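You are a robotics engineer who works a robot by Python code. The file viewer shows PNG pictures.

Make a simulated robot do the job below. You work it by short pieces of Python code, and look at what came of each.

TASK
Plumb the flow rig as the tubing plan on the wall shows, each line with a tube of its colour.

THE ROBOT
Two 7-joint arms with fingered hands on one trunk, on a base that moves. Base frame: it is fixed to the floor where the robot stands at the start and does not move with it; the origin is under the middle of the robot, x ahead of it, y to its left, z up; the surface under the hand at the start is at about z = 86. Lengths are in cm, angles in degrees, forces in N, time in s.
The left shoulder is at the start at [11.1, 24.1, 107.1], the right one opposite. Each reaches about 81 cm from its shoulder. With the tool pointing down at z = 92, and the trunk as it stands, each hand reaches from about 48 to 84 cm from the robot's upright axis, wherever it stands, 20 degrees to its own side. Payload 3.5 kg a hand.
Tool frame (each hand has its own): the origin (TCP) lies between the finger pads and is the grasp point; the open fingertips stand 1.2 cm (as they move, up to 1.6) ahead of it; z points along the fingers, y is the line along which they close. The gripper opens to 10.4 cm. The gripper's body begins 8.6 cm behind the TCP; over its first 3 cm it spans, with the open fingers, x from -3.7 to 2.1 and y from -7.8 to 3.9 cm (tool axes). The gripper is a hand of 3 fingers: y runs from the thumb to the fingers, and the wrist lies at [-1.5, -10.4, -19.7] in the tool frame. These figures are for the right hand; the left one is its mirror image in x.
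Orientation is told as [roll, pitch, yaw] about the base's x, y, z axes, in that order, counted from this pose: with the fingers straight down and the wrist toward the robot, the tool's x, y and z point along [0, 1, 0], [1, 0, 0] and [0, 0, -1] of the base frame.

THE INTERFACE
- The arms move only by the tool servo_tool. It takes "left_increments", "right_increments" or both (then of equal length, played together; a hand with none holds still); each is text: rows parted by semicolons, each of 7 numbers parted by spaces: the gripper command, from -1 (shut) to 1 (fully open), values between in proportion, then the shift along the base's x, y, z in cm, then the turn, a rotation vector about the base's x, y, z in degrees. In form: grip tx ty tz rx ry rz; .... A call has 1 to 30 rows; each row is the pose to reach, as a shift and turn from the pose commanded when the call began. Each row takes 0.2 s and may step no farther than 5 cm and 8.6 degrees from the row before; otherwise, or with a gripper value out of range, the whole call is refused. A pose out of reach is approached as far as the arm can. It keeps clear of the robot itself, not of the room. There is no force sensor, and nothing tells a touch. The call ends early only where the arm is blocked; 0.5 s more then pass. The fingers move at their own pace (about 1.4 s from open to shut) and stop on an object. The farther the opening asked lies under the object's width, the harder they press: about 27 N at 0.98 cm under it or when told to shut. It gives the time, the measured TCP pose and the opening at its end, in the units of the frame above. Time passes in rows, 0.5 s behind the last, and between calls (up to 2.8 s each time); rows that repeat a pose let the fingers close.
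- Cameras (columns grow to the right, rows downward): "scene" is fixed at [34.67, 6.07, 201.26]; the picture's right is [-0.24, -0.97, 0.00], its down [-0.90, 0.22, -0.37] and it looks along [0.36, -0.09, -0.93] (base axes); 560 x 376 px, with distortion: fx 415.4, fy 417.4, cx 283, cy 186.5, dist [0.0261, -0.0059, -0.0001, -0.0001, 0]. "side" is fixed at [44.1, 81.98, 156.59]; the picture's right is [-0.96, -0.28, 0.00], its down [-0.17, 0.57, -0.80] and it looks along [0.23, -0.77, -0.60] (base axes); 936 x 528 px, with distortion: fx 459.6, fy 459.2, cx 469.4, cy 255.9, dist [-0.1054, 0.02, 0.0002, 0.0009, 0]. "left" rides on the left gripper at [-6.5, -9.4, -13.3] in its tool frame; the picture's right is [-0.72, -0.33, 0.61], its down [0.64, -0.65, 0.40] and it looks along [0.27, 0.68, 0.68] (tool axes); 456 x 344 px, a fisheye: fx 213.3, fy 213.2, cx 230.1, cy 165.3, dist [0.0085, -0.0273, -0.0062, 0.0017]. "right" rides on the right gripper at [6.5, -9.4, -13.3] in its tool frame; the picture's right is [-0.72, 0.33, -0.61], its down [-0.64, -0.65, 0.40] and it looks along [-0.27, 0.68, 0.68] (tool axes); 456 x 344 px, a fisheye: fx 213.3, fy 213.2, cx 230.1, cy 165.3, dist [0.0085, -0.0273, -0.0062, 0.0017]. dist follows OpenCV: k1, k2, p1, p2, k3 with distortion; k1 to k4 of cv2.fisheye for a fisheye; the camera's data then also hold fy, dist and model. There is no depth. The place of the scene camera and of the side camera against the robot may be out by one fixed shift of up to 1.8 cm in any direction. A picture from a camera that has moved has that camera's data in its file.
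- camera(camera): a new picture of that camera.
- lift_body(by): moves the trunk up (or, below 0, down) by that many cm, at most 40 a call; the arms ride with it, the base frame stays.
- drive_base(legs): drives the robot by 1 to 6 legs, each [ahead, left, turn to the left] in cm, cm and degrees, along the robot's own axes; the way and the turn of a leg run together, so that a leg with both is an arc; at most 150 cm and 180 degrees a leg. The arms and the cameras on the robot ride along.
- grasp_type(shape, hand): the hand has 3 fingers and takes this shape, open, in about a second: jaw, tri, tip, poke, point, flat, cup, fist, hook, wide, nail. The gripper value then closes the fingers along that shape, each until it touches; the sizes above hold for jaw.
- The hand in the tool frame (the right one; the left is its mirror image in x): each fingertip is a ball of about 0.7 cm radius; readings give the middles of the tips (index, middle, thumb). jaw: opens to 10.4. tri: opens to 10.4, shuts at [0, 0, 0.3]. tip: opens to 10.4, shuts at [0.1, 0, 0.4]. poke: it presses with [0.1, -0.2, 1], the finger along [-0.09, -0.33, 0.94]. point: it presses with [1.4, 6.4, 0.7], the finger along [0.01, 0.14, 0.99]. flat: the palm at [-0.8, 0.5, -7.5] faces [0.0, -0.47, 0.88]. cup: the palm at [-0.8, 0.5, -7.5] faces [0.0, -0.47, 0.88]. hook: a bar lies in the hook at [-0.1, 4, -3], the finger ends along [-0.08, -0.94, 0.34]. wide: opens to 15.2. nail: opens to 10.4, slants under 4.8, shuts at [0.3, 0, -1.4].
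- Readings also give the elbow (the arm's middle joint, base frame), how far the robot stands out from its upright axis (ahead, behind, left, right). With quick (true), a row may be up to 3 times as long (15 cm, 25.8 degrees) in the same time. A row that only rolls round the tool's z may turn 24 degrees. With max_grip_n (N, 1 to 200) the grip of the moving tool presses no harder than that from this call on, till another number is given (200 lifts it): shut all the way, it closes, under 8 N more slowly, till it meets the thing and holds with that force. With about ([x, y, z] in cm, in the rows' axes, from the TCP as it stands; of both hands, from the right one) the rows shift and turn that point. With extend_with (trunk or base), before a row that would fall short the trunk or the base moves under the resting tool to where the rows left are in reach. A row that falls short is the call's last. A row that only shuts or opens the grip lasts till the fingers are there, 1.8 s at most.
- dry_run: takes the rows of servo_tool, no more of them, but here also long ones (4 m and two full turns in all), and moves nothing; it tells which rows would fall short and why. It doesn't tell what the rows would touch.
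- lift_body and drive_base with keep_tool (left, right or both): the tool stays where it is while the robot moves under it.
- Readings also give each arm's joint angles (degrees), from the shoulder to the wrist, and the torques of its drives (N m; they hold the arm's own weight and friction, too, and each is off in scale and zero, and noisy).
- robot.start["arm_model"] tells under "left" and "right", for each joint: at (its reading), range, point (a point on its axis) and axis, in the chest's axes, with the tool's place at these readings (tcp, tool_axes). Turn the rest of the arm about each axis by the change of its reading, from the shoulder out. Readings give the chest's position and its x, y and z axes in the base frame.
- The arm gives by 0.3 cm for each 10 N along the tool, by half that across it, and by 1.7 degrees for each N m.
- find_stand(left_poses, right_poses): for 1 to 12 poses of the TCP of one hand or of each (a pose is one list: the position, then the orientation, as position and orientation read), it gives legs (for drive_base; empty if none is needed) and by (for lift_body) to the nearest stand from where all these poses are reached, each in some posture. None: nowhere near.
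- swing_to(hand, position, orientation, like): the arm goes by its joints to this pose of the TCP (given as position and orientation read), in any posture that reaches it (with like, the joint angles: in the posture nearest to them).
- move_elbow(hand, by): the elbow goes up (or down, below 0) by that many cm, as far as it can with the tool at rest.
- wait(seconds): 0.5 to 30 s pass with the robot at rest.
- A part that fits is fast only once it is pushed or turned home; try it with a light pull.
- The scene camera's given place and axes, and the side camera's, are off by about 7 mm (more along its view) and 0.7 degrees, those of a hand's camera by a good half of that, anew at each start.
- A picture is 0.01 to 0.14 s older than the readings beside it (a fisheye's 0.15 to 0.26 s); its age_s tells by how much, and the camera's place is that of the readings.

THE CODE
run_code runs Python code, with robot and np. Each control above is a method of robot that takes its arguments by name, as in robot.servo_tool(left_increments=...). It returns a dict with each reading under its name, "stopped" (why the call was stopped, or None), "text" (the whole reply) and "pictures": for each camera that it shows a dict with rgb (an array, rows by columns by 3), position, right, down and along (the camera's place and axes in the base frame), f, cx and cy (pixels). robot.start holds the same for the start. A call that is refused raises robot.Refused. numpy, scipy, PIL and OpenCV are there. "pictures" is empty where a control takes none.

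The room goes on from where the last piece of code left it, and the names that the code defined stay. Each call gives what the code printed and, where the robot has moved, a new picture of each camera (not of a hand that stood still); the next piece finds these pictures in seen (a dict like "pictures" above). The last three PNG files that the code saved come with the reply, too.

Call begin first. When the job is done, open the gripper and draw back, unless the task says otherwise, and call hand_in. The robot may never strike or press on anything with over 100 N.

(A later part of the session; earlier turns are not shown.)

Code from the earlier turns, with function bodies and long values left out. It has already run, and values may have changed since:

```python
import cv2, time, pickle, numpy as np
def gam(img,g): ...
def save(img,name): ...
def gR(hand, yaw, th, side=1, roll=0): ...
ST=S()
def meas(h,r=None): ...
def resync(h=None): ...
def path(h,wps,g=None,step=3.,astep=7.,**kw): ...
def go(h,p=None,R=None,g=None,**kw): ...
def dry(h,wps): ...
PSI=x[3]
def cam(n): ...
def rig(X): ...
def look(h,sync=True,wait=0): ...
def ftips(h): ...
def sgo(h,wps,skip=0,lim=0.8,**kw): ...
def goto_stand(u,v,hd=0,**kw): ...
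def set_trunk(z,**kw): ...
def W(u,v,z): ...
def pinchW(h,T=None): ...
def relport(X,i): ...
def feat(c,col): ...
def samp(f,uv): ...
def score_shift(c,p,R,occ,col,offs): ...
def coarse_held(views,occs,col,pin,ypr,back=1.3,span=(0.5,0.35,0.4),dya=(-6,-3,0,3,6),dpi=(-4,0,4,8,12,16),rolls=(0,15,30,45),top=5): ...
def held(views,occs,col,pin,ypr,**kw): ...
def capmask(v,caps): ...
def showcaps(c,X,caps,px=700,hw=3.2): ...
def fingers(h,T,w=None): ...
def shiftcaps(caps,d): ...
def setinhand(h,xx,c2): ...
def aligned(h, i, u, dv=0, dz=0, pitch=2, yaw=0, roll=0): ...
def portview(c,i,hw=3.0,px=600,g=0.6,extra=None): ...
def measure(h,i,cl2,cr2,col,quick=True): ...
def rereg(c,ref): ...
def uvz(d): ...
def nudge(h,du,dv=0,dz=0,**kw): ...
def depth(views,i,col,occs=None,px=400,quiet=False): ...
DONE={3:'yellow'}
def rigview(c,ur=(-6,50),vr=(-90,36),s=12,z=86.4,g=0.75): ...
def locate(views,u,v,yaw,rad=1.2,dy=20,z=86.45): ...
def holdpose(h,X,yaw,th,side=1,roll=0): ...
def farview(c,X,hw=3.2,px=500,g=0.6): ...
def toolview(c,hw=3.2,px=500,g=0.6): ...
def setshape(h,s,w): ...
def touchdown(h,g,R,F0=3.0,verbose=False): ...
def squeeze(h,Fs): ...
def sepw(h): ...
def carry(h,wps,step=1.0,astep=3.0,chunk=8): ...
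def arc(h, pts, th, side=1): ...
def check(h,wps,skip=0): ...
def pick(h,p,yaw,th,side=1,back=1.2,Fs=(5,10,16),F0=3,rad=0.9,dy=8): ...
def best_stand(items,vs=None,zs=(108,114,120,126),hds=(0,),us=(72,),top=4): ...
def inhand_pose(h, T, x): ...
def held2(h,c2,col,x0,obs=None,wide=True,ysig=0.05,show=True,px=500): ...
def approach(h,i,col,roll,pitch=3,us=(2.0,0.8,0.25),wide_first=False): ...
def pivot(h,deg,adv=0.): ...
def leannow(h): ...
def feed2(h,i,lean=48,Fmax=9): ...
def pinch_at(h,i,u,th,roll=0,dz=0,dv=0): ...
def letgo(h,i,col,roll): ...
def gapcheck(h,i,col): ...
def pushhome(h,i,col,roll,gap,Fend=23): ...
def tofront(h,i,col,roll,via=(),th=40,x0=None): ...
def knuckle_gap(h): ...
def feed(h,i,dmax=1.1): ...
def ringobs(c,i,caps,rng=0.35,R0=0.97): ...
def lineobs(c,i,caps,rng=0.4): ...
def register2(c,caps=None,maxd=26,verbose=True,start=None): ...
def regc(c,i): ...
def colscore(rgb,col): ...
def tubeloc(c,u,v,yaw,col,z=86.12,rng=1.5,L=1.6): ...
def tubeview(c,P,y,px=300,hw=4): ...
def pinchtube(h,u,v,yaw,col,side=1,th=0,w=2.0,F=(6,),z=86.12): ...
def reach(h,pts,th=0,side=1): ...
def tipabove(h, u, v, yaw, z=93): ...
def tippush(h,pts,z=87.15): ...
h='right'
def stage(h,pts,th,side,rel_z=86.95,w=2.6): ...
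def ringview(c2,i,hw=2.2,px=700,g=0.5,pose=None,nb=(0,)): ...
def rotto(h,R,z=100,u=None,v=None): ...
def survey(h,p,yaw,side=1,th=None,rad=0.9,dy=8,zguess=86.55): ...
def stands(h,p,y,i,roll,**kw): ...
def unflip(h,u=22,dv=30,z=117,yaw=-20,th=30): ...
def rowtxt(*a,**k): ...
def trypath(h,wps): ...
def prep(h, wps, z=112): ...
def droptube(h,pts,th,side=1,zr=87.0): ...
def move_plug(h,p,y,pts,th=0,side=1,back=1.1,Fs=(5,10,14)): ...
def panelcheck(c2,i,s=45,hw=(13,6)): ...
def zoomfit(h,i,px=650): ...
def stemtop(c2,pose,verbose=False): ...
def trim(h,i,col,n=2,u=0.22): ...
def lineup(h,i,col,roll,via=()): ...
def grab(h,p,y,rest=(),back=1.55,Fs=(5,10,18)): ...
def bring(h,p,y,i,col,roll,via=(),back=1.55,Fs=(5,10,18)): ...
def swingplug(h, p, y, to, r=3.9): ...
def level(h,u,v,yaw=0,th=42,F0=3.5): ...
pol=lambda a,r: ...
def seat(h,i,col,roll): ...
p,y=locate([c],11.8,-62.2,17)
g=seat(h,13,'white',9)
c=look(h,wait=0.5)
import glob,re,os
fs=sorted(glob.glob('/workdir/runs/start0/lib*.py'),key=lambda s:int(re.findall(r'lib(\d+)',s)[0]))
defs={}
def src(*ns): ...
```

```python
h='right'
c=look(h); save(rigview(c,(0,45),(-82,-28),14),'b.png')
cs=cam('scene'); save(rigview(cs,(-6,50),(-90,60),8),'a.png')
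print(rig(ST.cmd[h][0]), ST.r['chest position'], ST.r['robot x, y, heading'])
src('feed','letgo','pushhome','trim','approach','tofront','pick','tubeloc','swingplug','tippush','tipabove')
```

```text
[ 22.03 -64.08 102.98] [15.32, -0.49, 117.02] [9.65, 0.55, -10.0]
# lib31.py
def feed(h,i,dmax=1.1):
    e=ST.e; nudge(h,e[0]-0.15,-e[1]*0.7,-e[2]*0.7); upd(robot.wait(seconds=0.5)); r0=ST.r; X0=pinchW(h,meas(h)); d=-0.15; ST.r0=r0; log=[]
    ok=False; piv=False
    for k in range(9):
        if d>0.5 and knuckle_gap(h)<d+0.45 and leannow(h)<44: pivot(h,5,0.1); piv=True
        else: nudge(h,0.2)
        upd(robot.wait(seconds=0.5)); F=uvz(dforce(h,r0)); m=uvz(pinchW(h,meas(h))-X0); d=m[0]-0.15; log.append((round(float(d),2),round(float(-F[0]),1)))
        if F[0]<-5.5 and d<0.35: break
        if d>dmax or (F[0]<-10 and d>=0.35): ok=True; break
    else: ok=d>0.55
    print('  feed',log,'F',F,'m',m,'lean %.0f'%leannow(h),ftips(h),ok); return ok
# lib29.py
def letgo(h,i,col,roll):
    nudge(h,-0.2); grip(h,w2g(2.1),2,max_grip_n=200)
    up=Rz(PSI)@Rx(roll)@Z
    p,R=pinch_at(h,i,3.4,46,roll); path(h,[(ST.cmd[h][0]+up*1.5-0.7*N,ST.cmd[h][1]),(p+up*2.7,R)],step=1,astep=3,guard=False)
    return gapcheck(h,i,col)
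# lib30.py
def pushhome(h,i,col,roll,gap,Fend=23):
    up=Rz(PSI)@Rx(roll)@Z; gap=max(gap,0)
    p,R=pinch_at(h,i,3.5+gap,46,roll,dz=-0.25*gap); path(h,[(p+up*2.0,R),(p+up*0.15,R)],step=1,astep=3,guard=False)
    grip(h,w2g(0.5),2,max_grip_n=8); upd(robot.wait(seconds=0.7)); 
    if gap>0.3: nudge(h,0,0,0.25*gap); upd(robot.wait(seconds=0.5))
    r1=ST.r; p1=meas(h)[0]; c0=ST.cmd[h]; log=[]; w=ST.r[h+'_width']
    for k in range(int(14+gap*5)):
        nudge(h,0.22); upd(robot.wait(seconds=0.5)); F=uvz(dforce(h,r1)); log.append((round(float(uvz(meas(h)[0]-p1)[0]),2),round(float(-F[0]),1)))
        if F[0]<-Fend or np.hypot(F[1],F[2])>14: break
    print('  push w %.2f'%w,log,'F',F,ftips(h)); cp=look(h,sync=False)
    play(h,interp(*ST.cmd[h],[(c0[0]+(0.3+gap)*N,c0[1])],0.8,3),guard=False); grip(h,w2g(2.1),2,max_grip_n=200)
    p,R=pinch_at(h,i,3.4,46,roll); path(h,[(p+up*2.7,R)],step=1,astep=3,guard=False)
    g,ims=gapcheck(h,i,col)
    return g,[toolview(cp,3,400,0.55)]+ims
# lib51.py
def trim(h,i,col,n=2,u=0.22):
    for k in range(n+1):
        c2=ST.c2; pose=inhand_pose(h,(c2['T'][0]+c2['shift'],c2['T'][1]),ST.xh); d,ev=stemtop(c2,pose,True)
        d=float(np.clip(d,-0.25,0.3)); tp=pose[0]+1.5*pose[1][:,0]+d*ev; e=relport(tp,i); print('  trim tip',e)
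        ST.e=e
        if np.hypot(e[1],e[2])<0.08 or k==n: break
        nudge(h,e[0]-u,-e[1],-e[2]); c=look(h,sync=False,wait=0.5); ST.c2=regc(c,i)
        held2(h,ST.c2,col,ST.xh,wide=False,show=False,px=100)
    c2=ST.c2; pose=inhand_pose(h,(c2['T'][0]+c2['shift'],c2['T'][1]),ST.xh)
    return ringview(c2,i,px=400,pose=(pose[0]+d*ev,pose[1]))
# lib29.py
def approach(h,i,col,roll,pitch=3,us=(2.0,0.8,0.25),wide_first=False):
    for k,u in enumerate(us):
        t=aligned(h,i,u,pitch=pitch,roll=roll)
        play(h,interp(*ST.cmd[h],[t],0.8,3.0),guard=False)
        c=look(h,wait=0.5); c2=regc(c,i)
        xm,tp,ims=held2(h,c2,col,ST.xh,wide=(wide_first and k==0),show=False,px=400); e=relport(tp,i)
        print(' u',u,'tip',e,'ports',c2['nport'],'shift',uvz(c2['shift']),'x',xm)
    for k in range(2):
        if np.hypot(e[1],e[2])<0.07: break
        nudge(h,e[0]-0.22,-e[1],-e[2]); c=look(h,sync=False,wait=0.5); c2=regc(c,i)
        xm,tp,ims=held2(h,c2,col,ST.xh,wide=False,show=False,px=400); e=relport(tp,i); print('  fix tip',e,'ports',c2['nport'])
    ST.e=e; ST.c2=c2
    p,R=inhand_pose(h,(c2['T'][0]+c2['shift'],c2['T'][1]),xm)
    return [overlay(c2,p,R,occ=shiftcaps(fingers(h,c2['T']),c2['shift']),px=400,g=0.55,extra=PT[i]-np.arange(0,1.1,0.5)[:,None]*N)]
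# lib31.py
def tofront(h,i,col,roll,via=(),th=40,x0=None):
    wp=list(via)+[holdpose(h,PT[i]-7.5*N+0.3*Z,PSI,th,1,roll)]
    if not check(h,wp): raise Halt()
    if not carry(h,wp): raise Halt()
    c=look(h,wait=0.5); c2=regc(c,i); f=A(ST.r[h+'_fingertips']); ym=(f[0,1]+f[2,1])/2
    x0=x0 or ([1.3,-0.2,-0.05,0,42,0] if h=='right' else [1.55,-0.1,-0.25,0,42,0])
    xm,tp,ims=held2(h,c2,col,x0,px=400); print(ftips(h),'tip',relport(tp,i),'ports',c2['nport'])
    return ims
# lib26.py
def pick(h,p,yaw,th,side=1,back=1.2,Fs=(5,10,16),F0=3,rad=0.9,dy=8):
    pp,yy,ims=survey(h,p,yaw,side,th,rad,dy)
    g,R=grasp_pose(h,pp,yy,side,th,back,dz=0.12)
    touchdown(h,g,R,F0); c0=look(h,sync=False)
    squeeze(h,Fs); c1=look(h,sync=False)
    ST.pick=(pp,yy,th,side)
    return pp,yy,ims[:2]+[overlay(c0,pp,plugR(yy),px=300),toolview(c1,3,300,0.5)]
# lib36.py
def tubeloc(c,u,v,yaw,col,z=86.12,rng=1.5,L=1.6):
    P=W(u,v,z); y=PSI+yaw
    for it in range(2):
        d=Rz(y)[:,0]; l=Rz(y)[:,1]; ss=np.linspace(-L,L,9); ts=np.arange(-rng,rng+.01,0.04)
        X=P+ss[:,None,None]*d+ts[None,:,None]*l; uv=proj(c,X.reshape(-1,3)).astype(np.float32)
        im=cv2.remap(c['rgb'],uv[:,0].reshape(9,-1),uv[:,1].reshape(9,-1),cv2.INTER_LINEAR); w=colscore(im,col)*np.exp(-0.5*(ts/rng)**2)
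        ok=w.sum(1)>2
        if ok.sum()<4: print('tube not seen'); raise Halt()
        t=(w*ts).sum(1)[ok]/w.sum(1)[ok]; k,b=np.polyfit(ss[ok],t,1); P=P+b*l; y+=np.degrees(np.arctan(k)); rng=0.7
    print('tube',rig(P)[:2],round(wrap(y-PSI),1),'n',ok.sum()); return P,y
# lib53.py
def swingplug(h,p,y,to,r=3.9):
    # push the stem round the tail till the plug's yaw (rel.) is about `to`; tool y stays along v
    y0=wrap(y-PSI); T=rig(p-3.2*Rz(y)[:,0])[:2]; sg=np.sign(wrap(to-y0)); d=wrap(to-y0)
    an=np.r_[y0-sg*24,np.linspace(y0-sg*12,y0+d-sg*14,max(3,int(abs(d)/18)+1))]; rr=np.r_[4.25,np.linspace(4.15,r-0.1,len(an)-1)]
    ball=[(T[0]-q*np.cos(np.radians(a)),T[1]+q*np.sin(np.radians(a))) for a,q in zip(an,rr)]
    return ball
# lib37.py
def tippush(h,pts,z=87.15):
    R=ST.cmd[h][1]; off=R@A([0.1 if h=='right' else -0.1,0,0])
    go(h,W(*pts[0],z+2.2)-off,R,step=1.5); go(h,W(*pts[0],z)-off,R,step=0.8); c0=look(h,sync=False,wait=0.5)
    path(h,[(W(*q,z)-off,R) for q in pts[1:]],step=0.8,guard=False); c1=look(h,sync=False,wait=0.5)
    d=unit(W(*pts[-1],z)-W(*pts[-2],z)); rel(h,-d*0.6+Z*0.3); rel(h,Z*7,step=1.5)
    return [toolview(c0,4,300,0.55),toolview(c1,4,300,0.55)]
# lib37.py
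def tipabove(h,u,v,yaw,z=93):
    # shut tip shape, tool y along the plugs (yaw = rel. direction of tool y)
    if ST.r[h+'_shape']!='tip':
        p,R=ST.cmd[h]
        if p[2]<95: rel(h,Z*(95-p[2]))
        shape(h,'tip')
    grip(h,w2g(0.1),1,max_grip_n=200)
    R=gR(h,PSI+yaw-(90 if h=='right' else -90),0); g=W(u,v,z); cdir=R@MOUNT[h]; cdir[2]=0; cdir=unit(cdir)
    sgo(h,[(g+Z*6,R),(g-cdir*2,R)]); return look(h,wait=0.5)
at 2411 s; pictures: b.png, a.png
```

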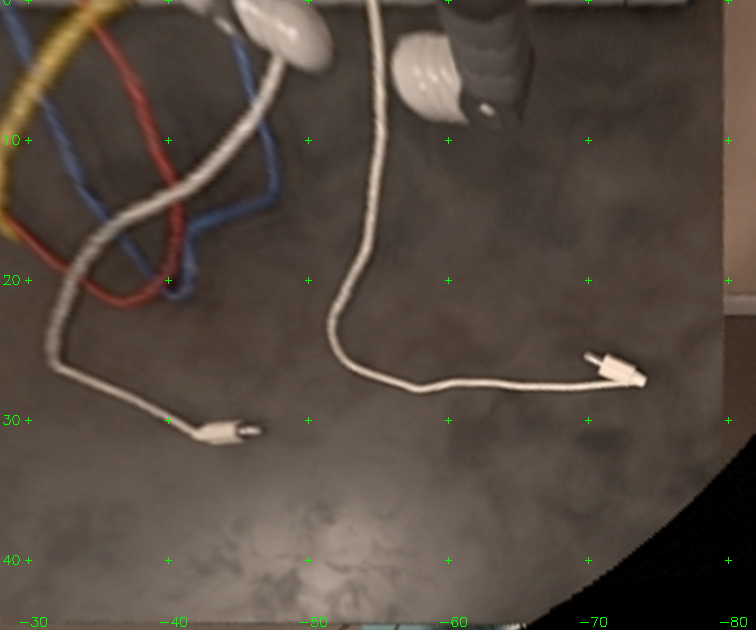

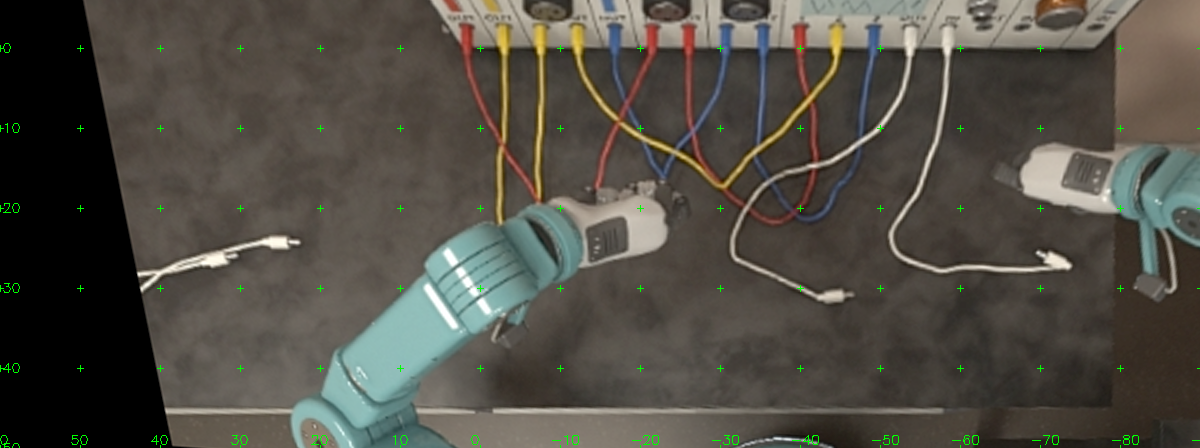

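```python
goto_stand(81,-42); set_trunk(122); resync(h)
u,v,yw=27.6,-65.0,-90
pts=[(30.5,-62,88.3,-98),(34,-57,88.3,-110),(37,-51,88.3,-120)]
wp=arc(h,[(u,v,99,yw),(u,v,86.6,yw)]+pts,0)
print(trypath(h,wp), dry(h,wp)['text'][:300])
```

```text
drive None [  9.65   0.55 -10.  ] -> [1.28, 1.59, -9.7]
stand [ 80.77 -42.2 ] -0.10793612015112863
lift None [5.16, 0.91, 121.87] [0.9785, -0.1696, -0.1175] [-31.3, 44.1]
True every row is in reach
right fingertips at the last pose, as now bent (base frame): [[44.3, -15.4, 88.4], [41.9, -14.9, 91.7], [41.5, -13.0, 88.5]]
at 2414 s; pictures: scene, right, left, side
```

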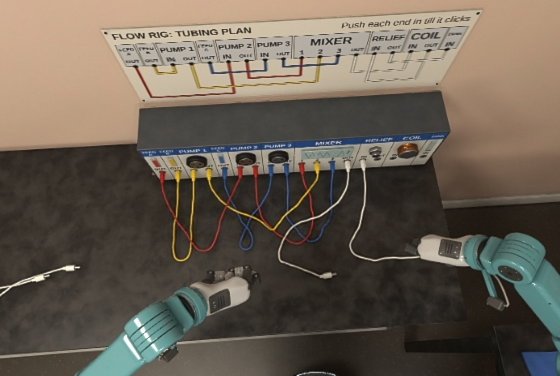

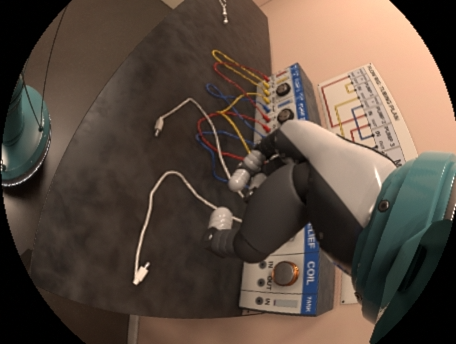

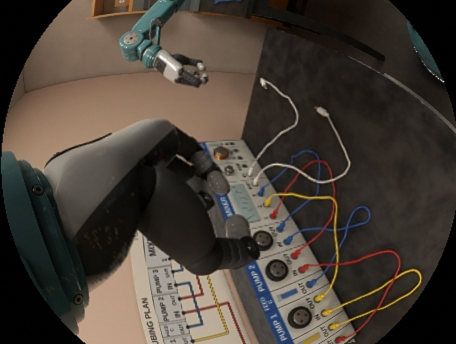

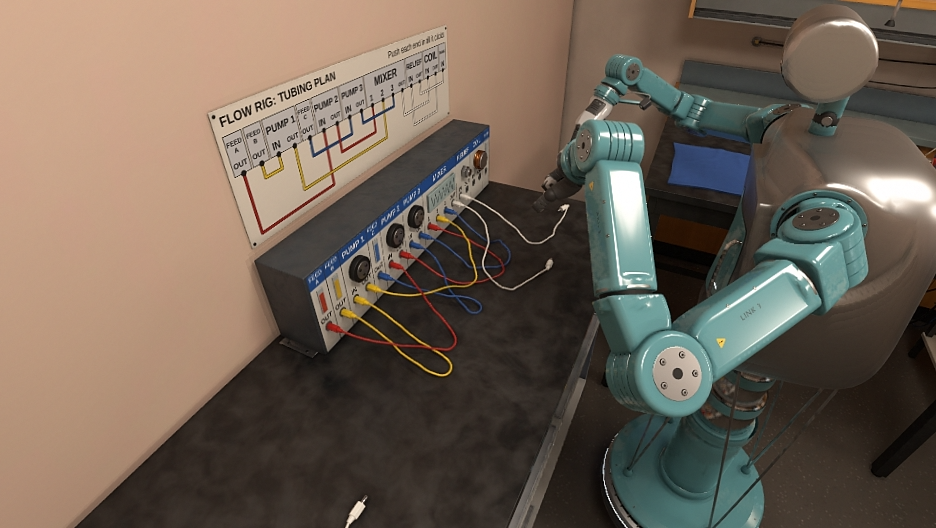

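```python
assert prep(h,wp); sgo(h,wp[:1]); ims=pinchtube(h,u,v,yw,'white',side=1,th=0,F=(8,12),w=1.9)
save(np.hstack(ims),'a.png')
c=droptube(h,pts,0); save(rigview(c,(0,48),(-82,-28),14),'b.png')
```

```text
tube [ 27.41 -65.  ] -94.3 n 9
touch dz -0.50 at [ 0.05  0.02 -0.04] F [-0.03  1.22  4.92] w 1.97 idx [ 0.34  1.73 -1.43] th [ 0.31 -1.74 -1.47]
squeezed (8, 12) w 0.00 idx [ 0.35  0.47 -1.37] th [ 0.25 -0.84 -1.54]
margins [32, 29, 26] clear [21.1, -1.6] every row is in reach

  elbow right -> 106.37
at 2440 s; pictures: scene, right, side, a.png, b.png
```

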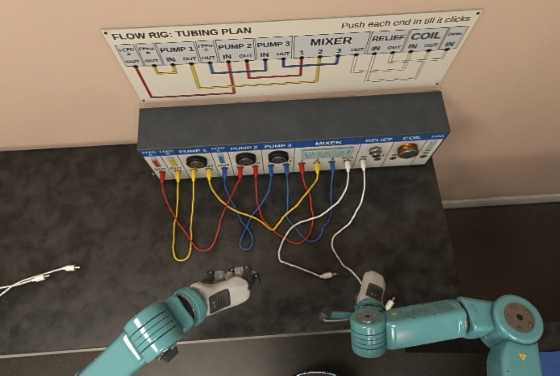

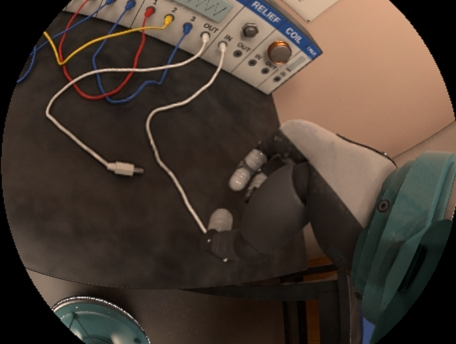

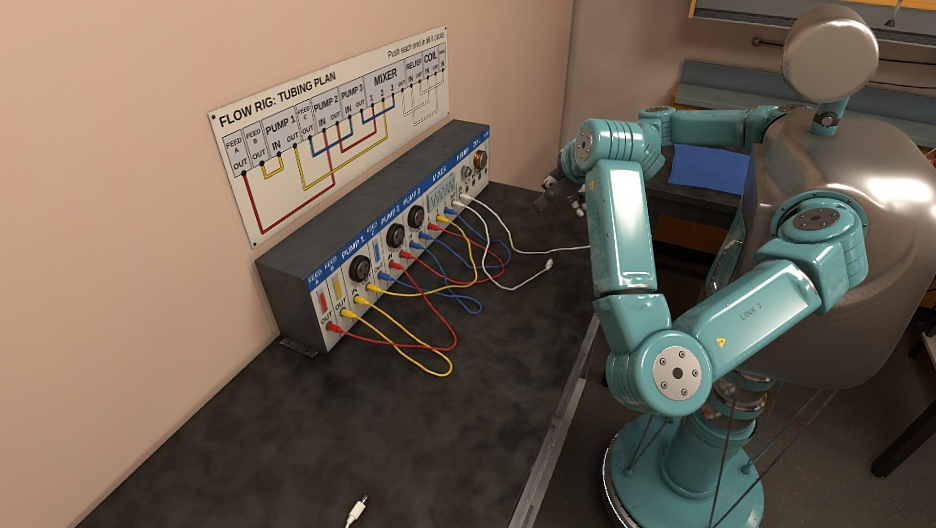

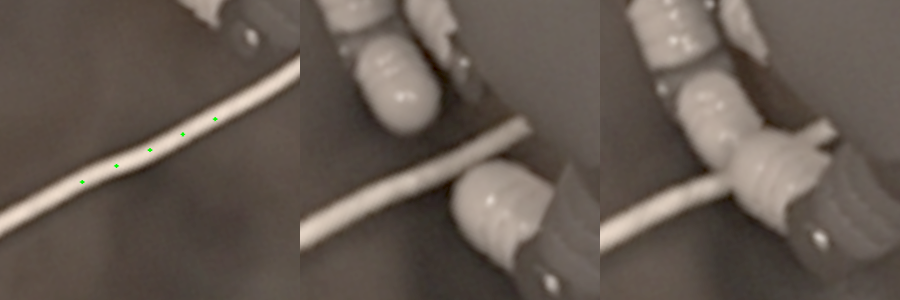

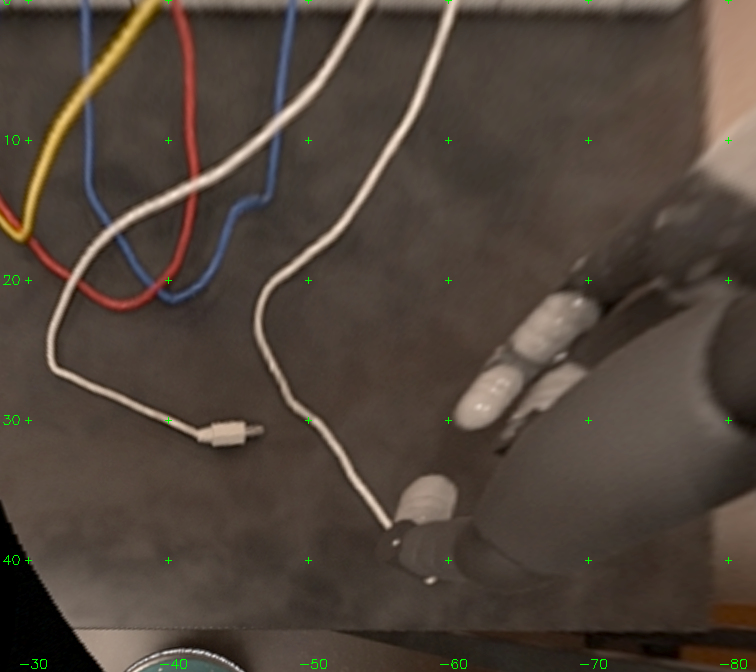

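```python
sgo(h,[(W(32,-58,103),gR(h,PSI-60,8)),(W(28,-62,103),gR(h,PSI-20,12))]); c=look(h,wait=0.5); save(rigview(c,(0,48),(-82,-28),14),'b.png')
```

```text
at 2445 s; pictures: scene, right, side, b.png
```

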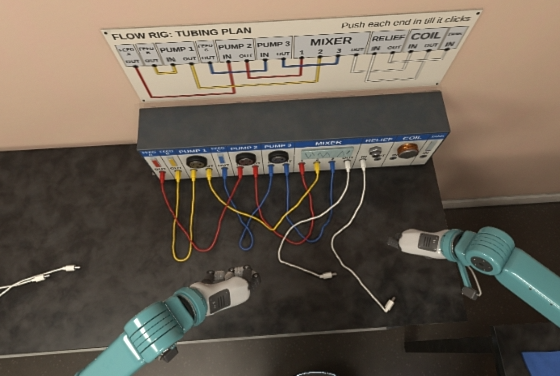

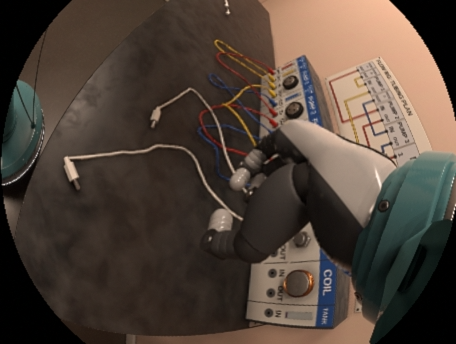

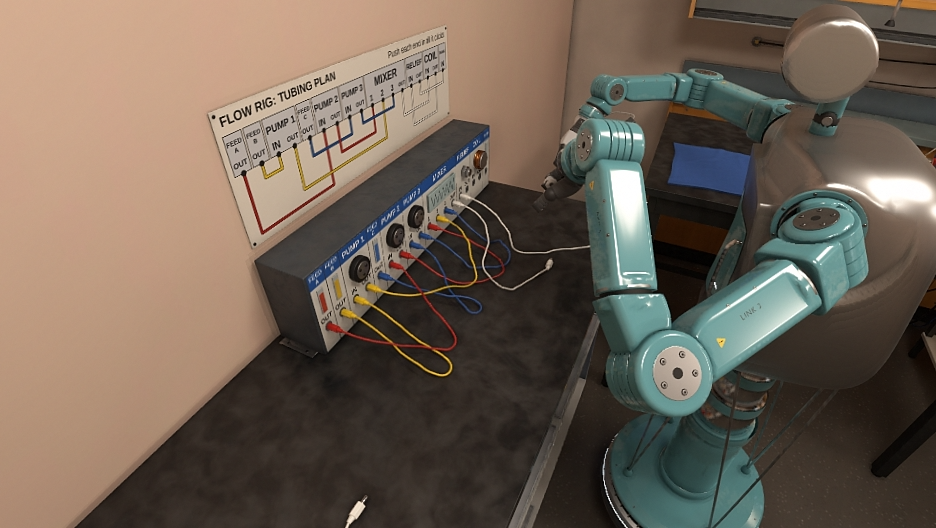

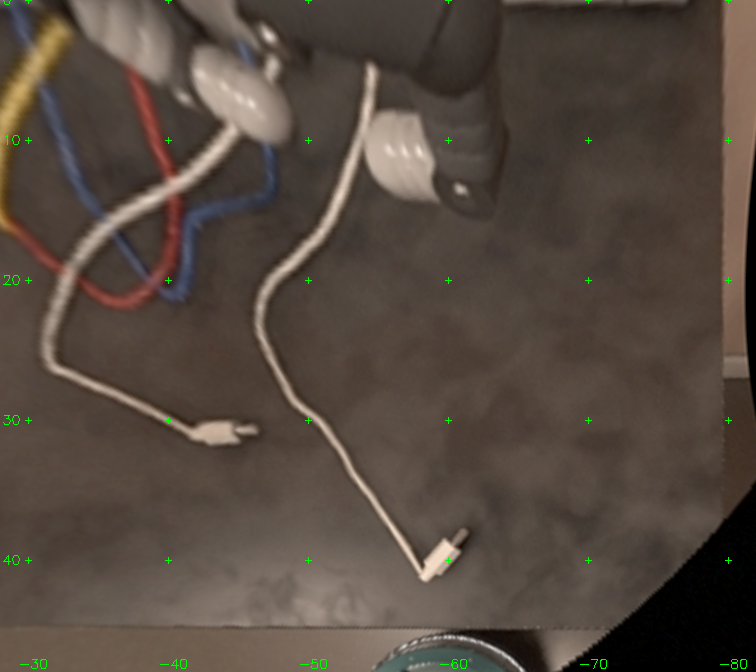

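```python
p,y=locate([c],38.8,-60.5,-42)
ball=swingplug(h,p,y,-85); print(np.round(ball,1))
R=gR(h,PSI,0)
print(dry(h,[(W(38,-60,99),R),(W(*ball[0],87),R),(W(*ball[-1],87),R)])['text'][:300])
```

```text
plug [ 38.93 -60.3 ] -41.4 [6.99, 64.7, 75.1]
[[ 37.3 -59.5]
 [ 37.7 -60.2]
 [ 38.8 -61.2]
 [ 40.1 -61.8]]
every row is in reach
right fingertips at the last pose, as now bent (base frame): [[38.5, -22.5, 88.4], [39.2, -25.1, 91.7], [37.8, -26.5, 88.5]]
at 2445 s; pictures: scene, side
```

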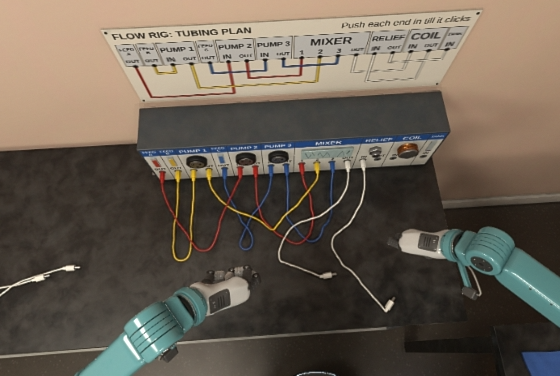

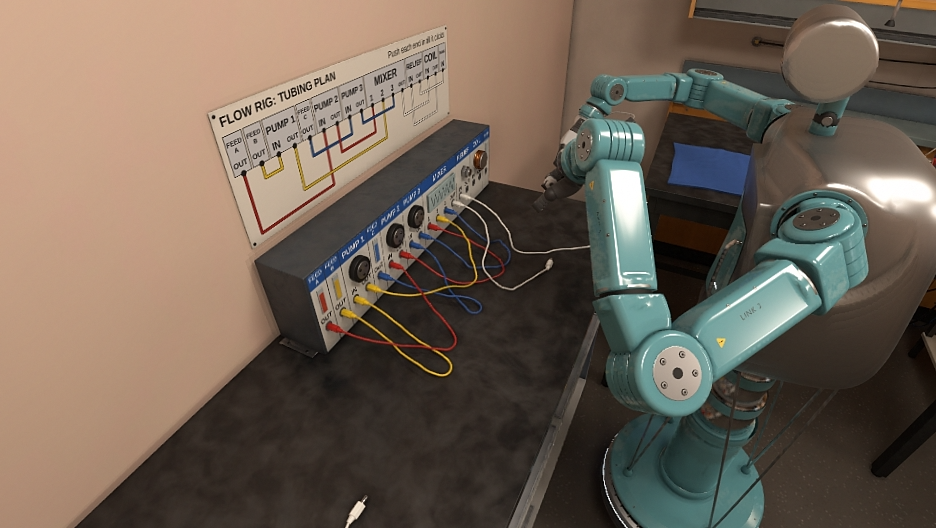

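```python
c=tipabove(h,38,-59.5,90); p,y=locate([c],38.9,-60.3,-41)
ball=swingplug(h,p,y,-85); ims=tippush(h,[(a,b+0.75) for a,b in ball],z=87.05); save(np.hstack(ims),'a.png')
sgo(h,[(W(30,-62,103),gR(h,PSI-20,12))]); c=look(h,wait=0.5); save(rigview(c,(0,48),(-82,-28),14),'b.png')
```

```text
plug [ 38.84 -60.44] -40.6 [6.75, 61.8, 73.3]
at 2464 s; pictures: scene, right, side, a.png, b.png
```

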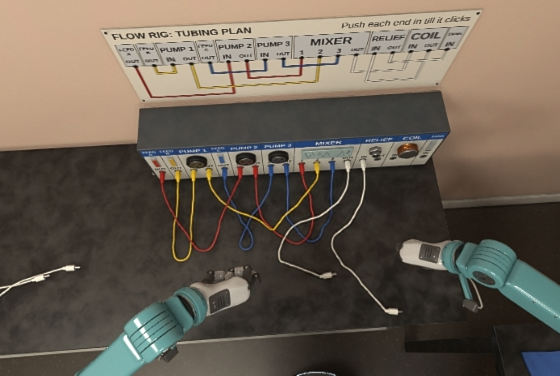

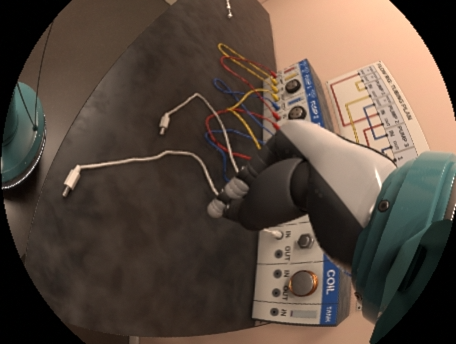

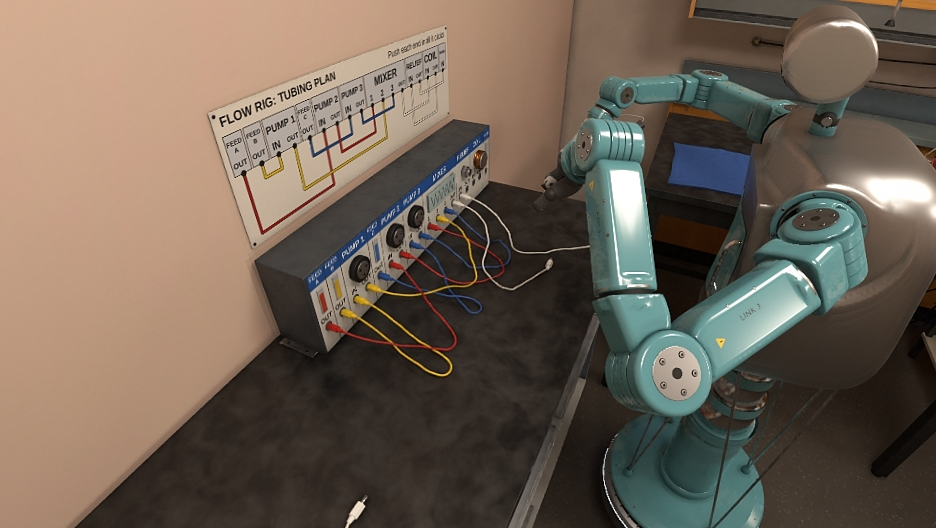

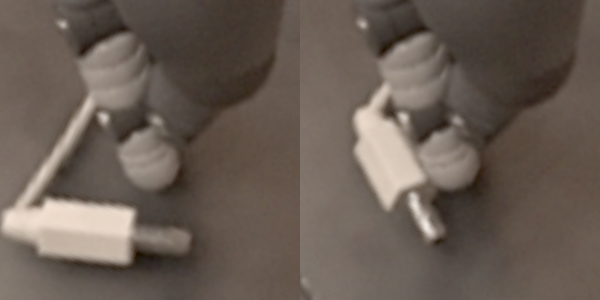

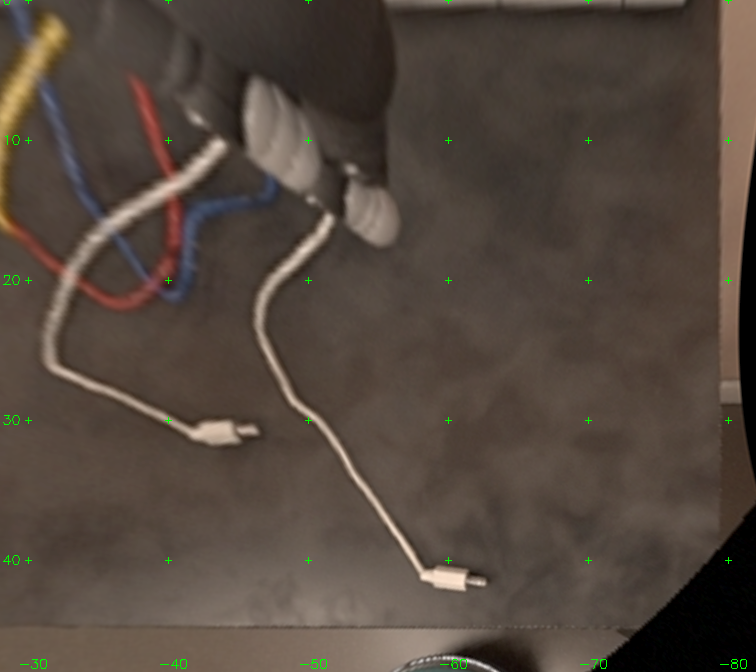

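```python
setshape(h,'nail',2.4)
sgo(h,[(W(30,-60,110),gR(h,PSI-20,12))])
print(rig(meas('left')[0]))
goto_stand(81,35); resync(h); resync('left')
cl=look('left',wait=0.5); c=look(h)
save(rigview(cl,(-6,50),(10,90),10),'a.png'); save(rigview(c,(-6,50),(10,90),10),'b.png')
```

```text
[ 33.24 -21.87 116.68]
drive None [ 1.24  1.6  -9.7 ] -> [13.03, 76.21, -9.1]
stand [81.62 33.34] 0.492063879848871
at 2475 s; pictures: scene, right, left, side, a.png, b.png
```

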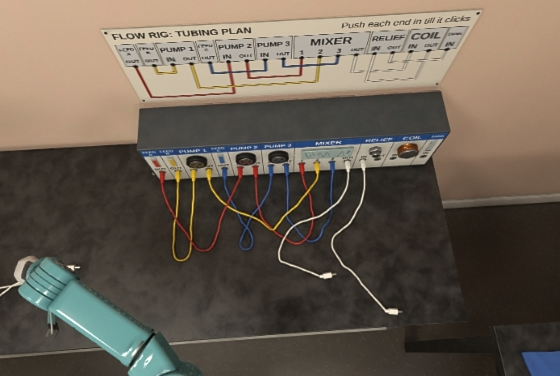

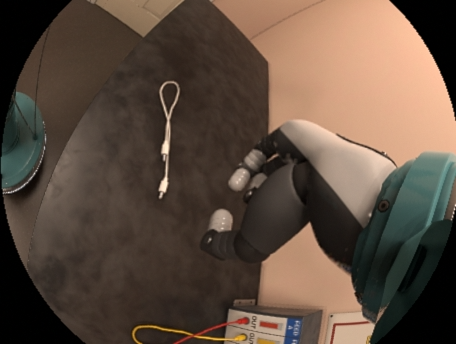

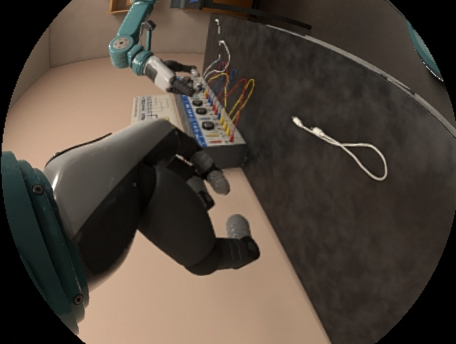

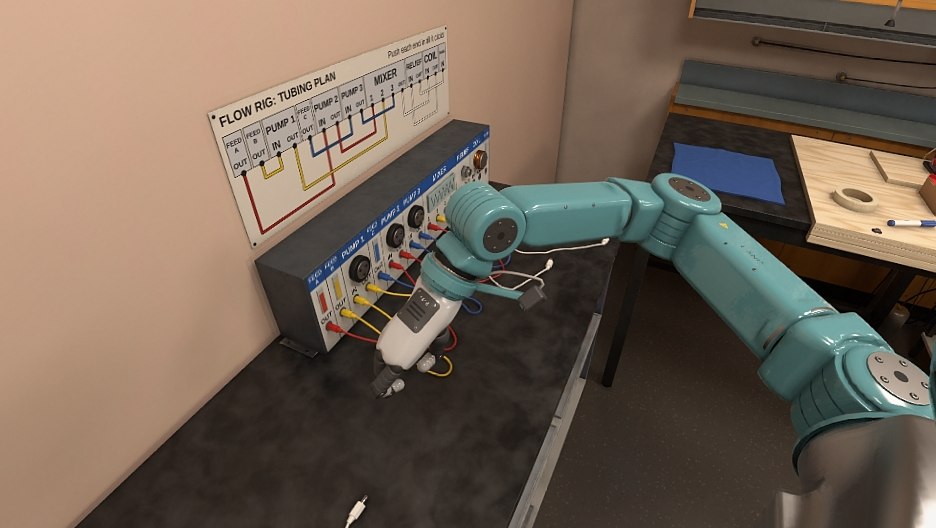

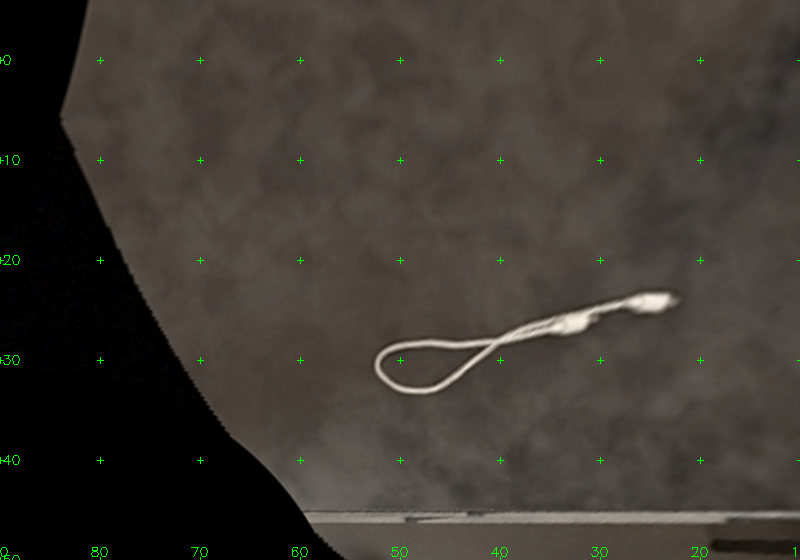

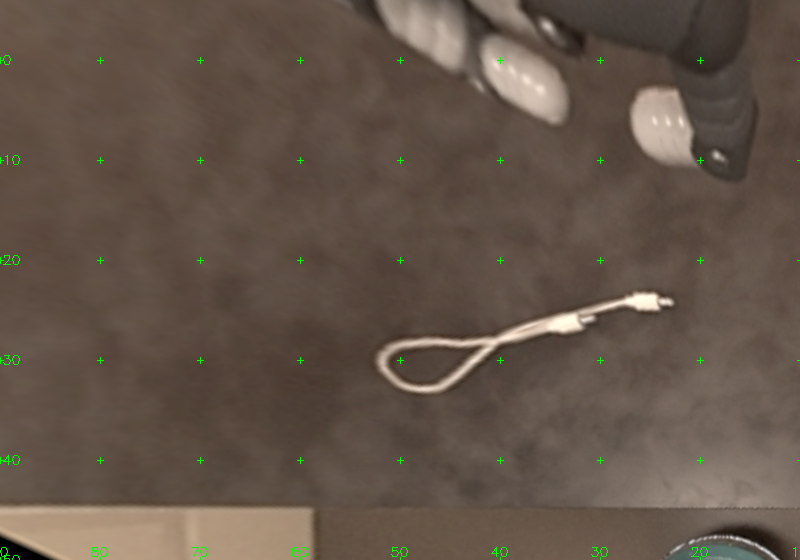

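```python
save(rigview(c,(-30,110),(20,200),4,z=86),'a.png')
print([n for n in defs])
print(ST.r['robot stands out'] if 'robot stands out' in ST.r else [k for k in ST.r])
```

```text
['unit', 'camR', 'proj', 'ray', 'onplane', 'onz', 'tri', 'crop', 'gam', 'save', 'up', 'unup', 'ori2R', 'R2ori', 'topview', 'fk', 'Rz', 'Ry', 'Rx', 'gR', 'upd', 'meas', 'resync', 'w2g', 'rotang', 'interp', 'rowtxt', 'play', 'path', 'go', 'rel', 'grip', 'dry', 'cam', 'show', 'shape', 'drive', 'lift', 'panelview', 'findport', 'adj', 'plugR', 'plug_sdf', 'plug_pts', 'segdist', 'plug_vis', 'cimg', 'profiles', 'plug_uvn', 'fit_plug', 'vcam', 'dots', 'overlay', 'chest', 'chestnow', 'wrap', 'ikall', 'ikbest', 'stand', 'rig', 'pinch2tcp', 'edge_score', 'coarse', 'find_plug', 'grasp_pose', 'toolof', 'look', 'tips', 'fingers', 'drawcaps', 'survey', 'jac', 'dforce', 'ftips', 'body', 'capspts', 'capsep', 'envclear', 'other', 'nowbody', 'plan_view', 'pathclear', 'sgo', 'goto_stand', 'set_trunk', 'basev', 'W', 'park', 'elbow', 'simq', 'touchdown', 'pinchT', 'pinchW', 'visible', 'register', 'fit_held', 'tipof', 'relport', 'feat', 'samp', 'score_shift', 'coarse_held', 'held', 'shiftcaps', 'setinhand', 'aligned', 'uvz', 'nudge', 'depth', 'rigview', 'locate', 'holdpose', 'farview', 'toolview', 'setshape', 'squeeze', 'sepw', 'carry', 'arc', 'check', 'pick', 'best_stand', 'inhand_pose', 'held2', 'regc', 'approach', 'pivot', 'leannow', 'feed', 'feed2', 'pinch_at', 'letgo', 'gapcheck', 'pushhome', 'tofront', 'knuckle_gap', 'seat', 'ringobs', 'register2', 'lineobs', 'colscore', 'tubeloc', 'tubeview', 'pinchtube', 'reach', 'tipabove', 'tippush', 'rotto', 'stage', 'ringview', 'bring', 'stands', 'unflip', 'trypath', 'prep', 'droptube', 'move_plug', 'lineup', 'panelcheck', 'zoomfit', 'stemtop', 'trim', 'grab', 'swingplug',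 'level']
['stopped', 'text', 't', 'left_position', 'left_orientation', 'left_width', 'left_shape', 'left_fingertips', 'left_joint angles', 'left_joint torques', 'left_elbow', 'right_position', 'right_orientation', 'right_width', 'right_shape', 'right_fingertips', 'right_joint angles', 'right_joint torques', 'right_elbow', 'trunk travel left (down, up)', 'robot x, y, heading', 'stands out', 'chest position', 'chest axes', 'pictures']
at 2475 s; pictures: a.png
```

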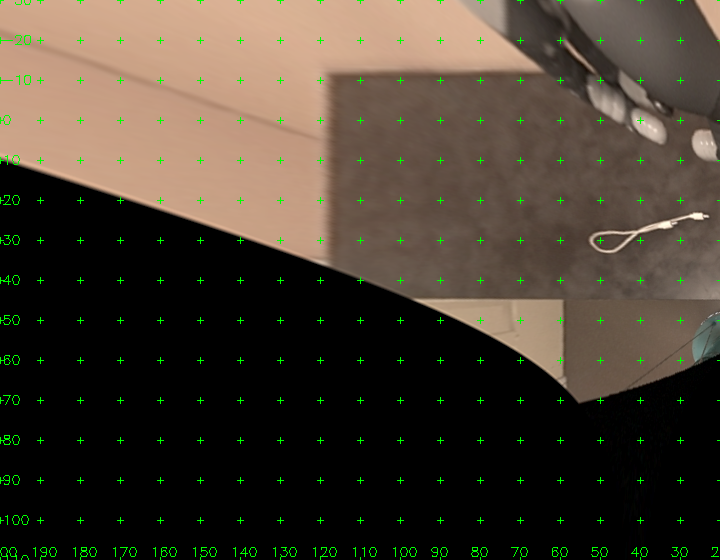

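```python
goto_stand(78,66); resync(h); resync('left')
u,v,yw=30.4,52.0,0
wp=arc(h,[(u,v,99,yw),(u,v,86.6,yw),(u-2,v-6,100,-20),(u-4,v-8,120,-50)],0)
print(trypath(h,wp)); 
assert prep(h,wp); sgo(h,wp[:1]); c=look(h,wait=0.5); save(rigview(c,(15,45),(15,65),18,z=86.12),'b.png')
```

```text
drive None [13.04 76.24 -9.1 ] -> [21.97, 106.8, -8.9]
stand [77.9  64.99] 0.6920638798488703
True
at 2480 s; pictures: scene, right, left, side, b.png
```

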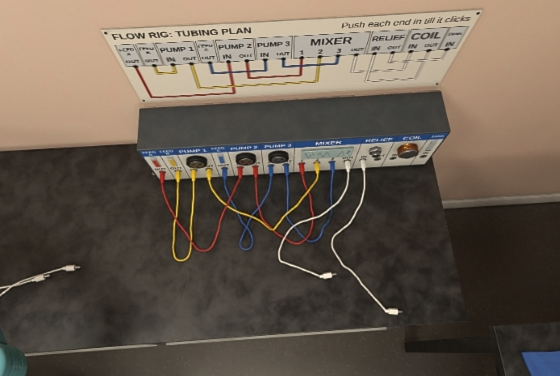

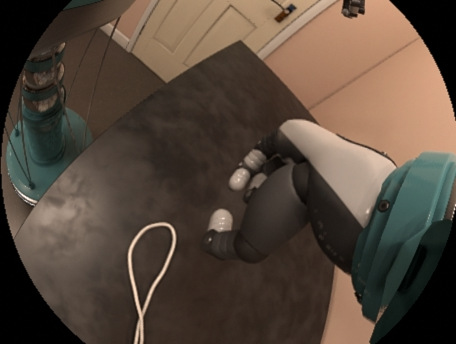

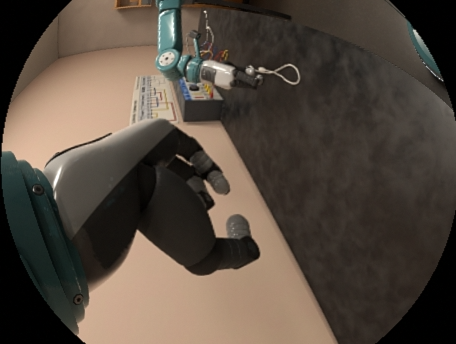

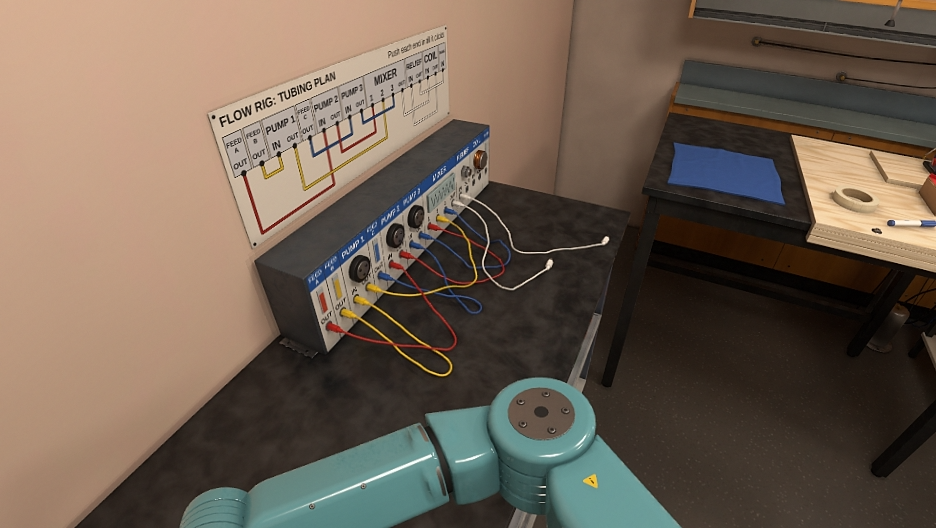

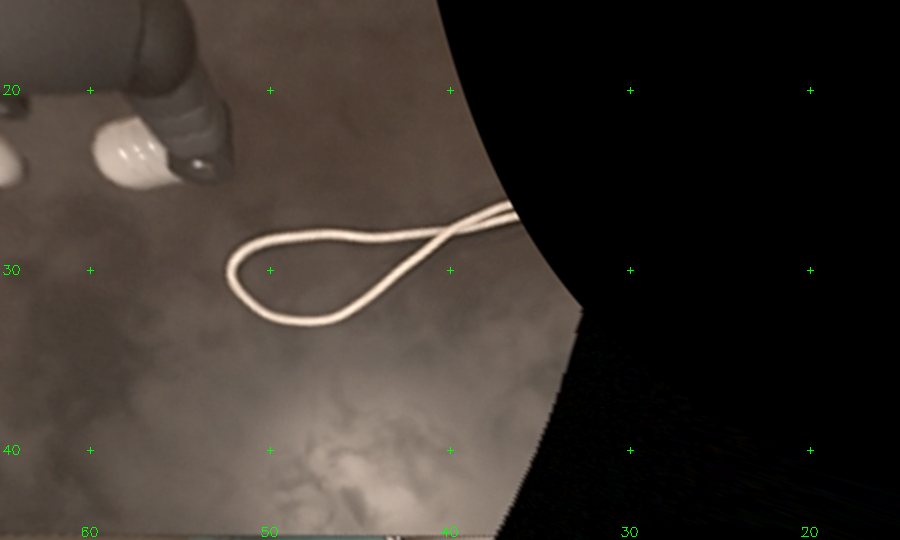

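```python
ims=pinchtube(h,30.4,51.9,0,'white',side=1,th=0,F=(8,12),w=2.1); save(np.hstack(ims),'a.png')
wp=arc(h,[(30,51,90,0),(28.5,45,101,-15),(26.5,40,112,-35),(25,39,121,-50)],0)
assert check(h,wp); path(h,wp,step=1.2,astep=4)
cl=look('left',wait=1.0); save(gam(cl['rgb'],0.7) if False else cl['rgb'],'b.png')
```

```text
tube [30.4  51.82] -0.7 n 9
touch dz -0.20 at [0.21 0.04 0.07] F [-0.38  0.77  4.68] w 2.09 idx [ 0.31  1.88 -1.35] th [ 0.17 -1.85 -1.5 ]
squeezed (8, 12) w 0.01 idx [ 0.35  0.34 -1.38] th [ 0.18 -0.85 -1.43]
margins [55, 47, 47, 43] clear [32.9, -0.2] every row is in reach
at 2502 s; pictures: scene, right, side, a.png, b.png
```

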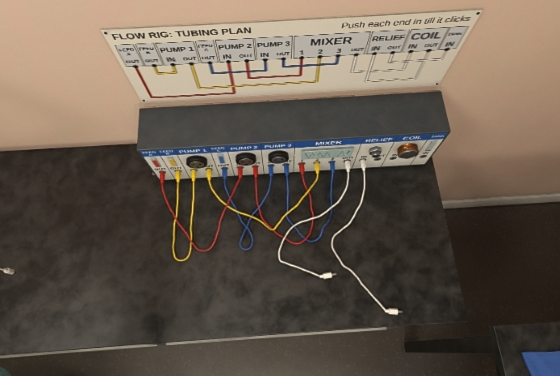

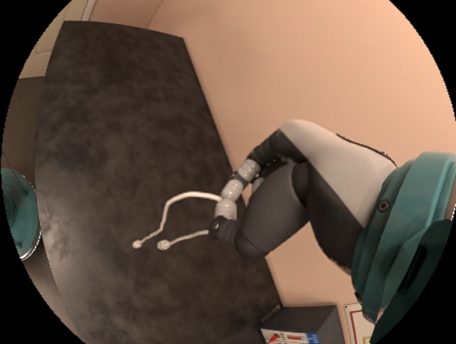

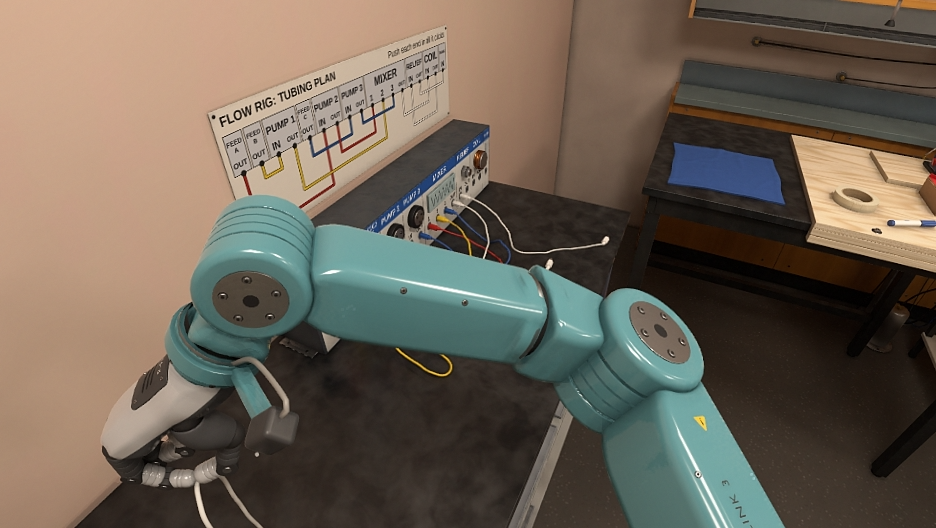

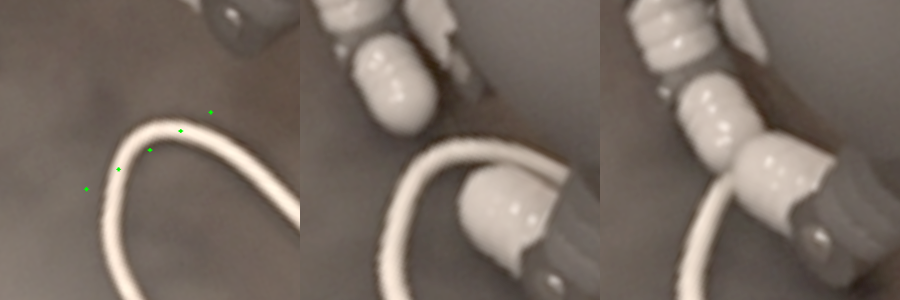

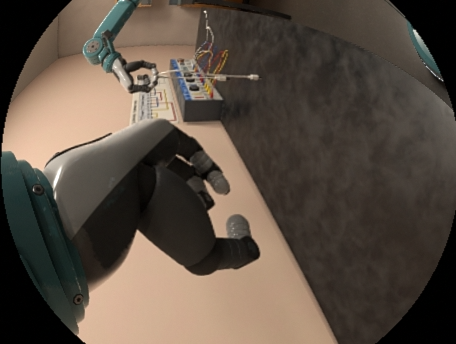

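```python
wp=arc(h,[(28,44,124,-60)],0); assert check(h,wp); path(h,wp,step=1.2,astep=4)
goto_stand(76,-44); resync(h); resync('left')
cl=look('left',wait=2.0); c=look(h); cs=cam('scene'); cd=cam('side')
print(rig(pinchW(h)),ftips(h))
```

```text
margins [39] clear [35.9, 33.3] every row is in reach

drive None [ 21.99 106.85  -8.9 ] -> [5.67, -0.24, -8.8]
stand [ 76.14 -43.27] 0.79206387984887
[ 25.87 -64.39 123.85] w 0.01 idx [ 0.42  0.42 -1.35] th [ 0.18 -0.85 -1.43]
at 2511 s; pictures: scene, right, left, side
```

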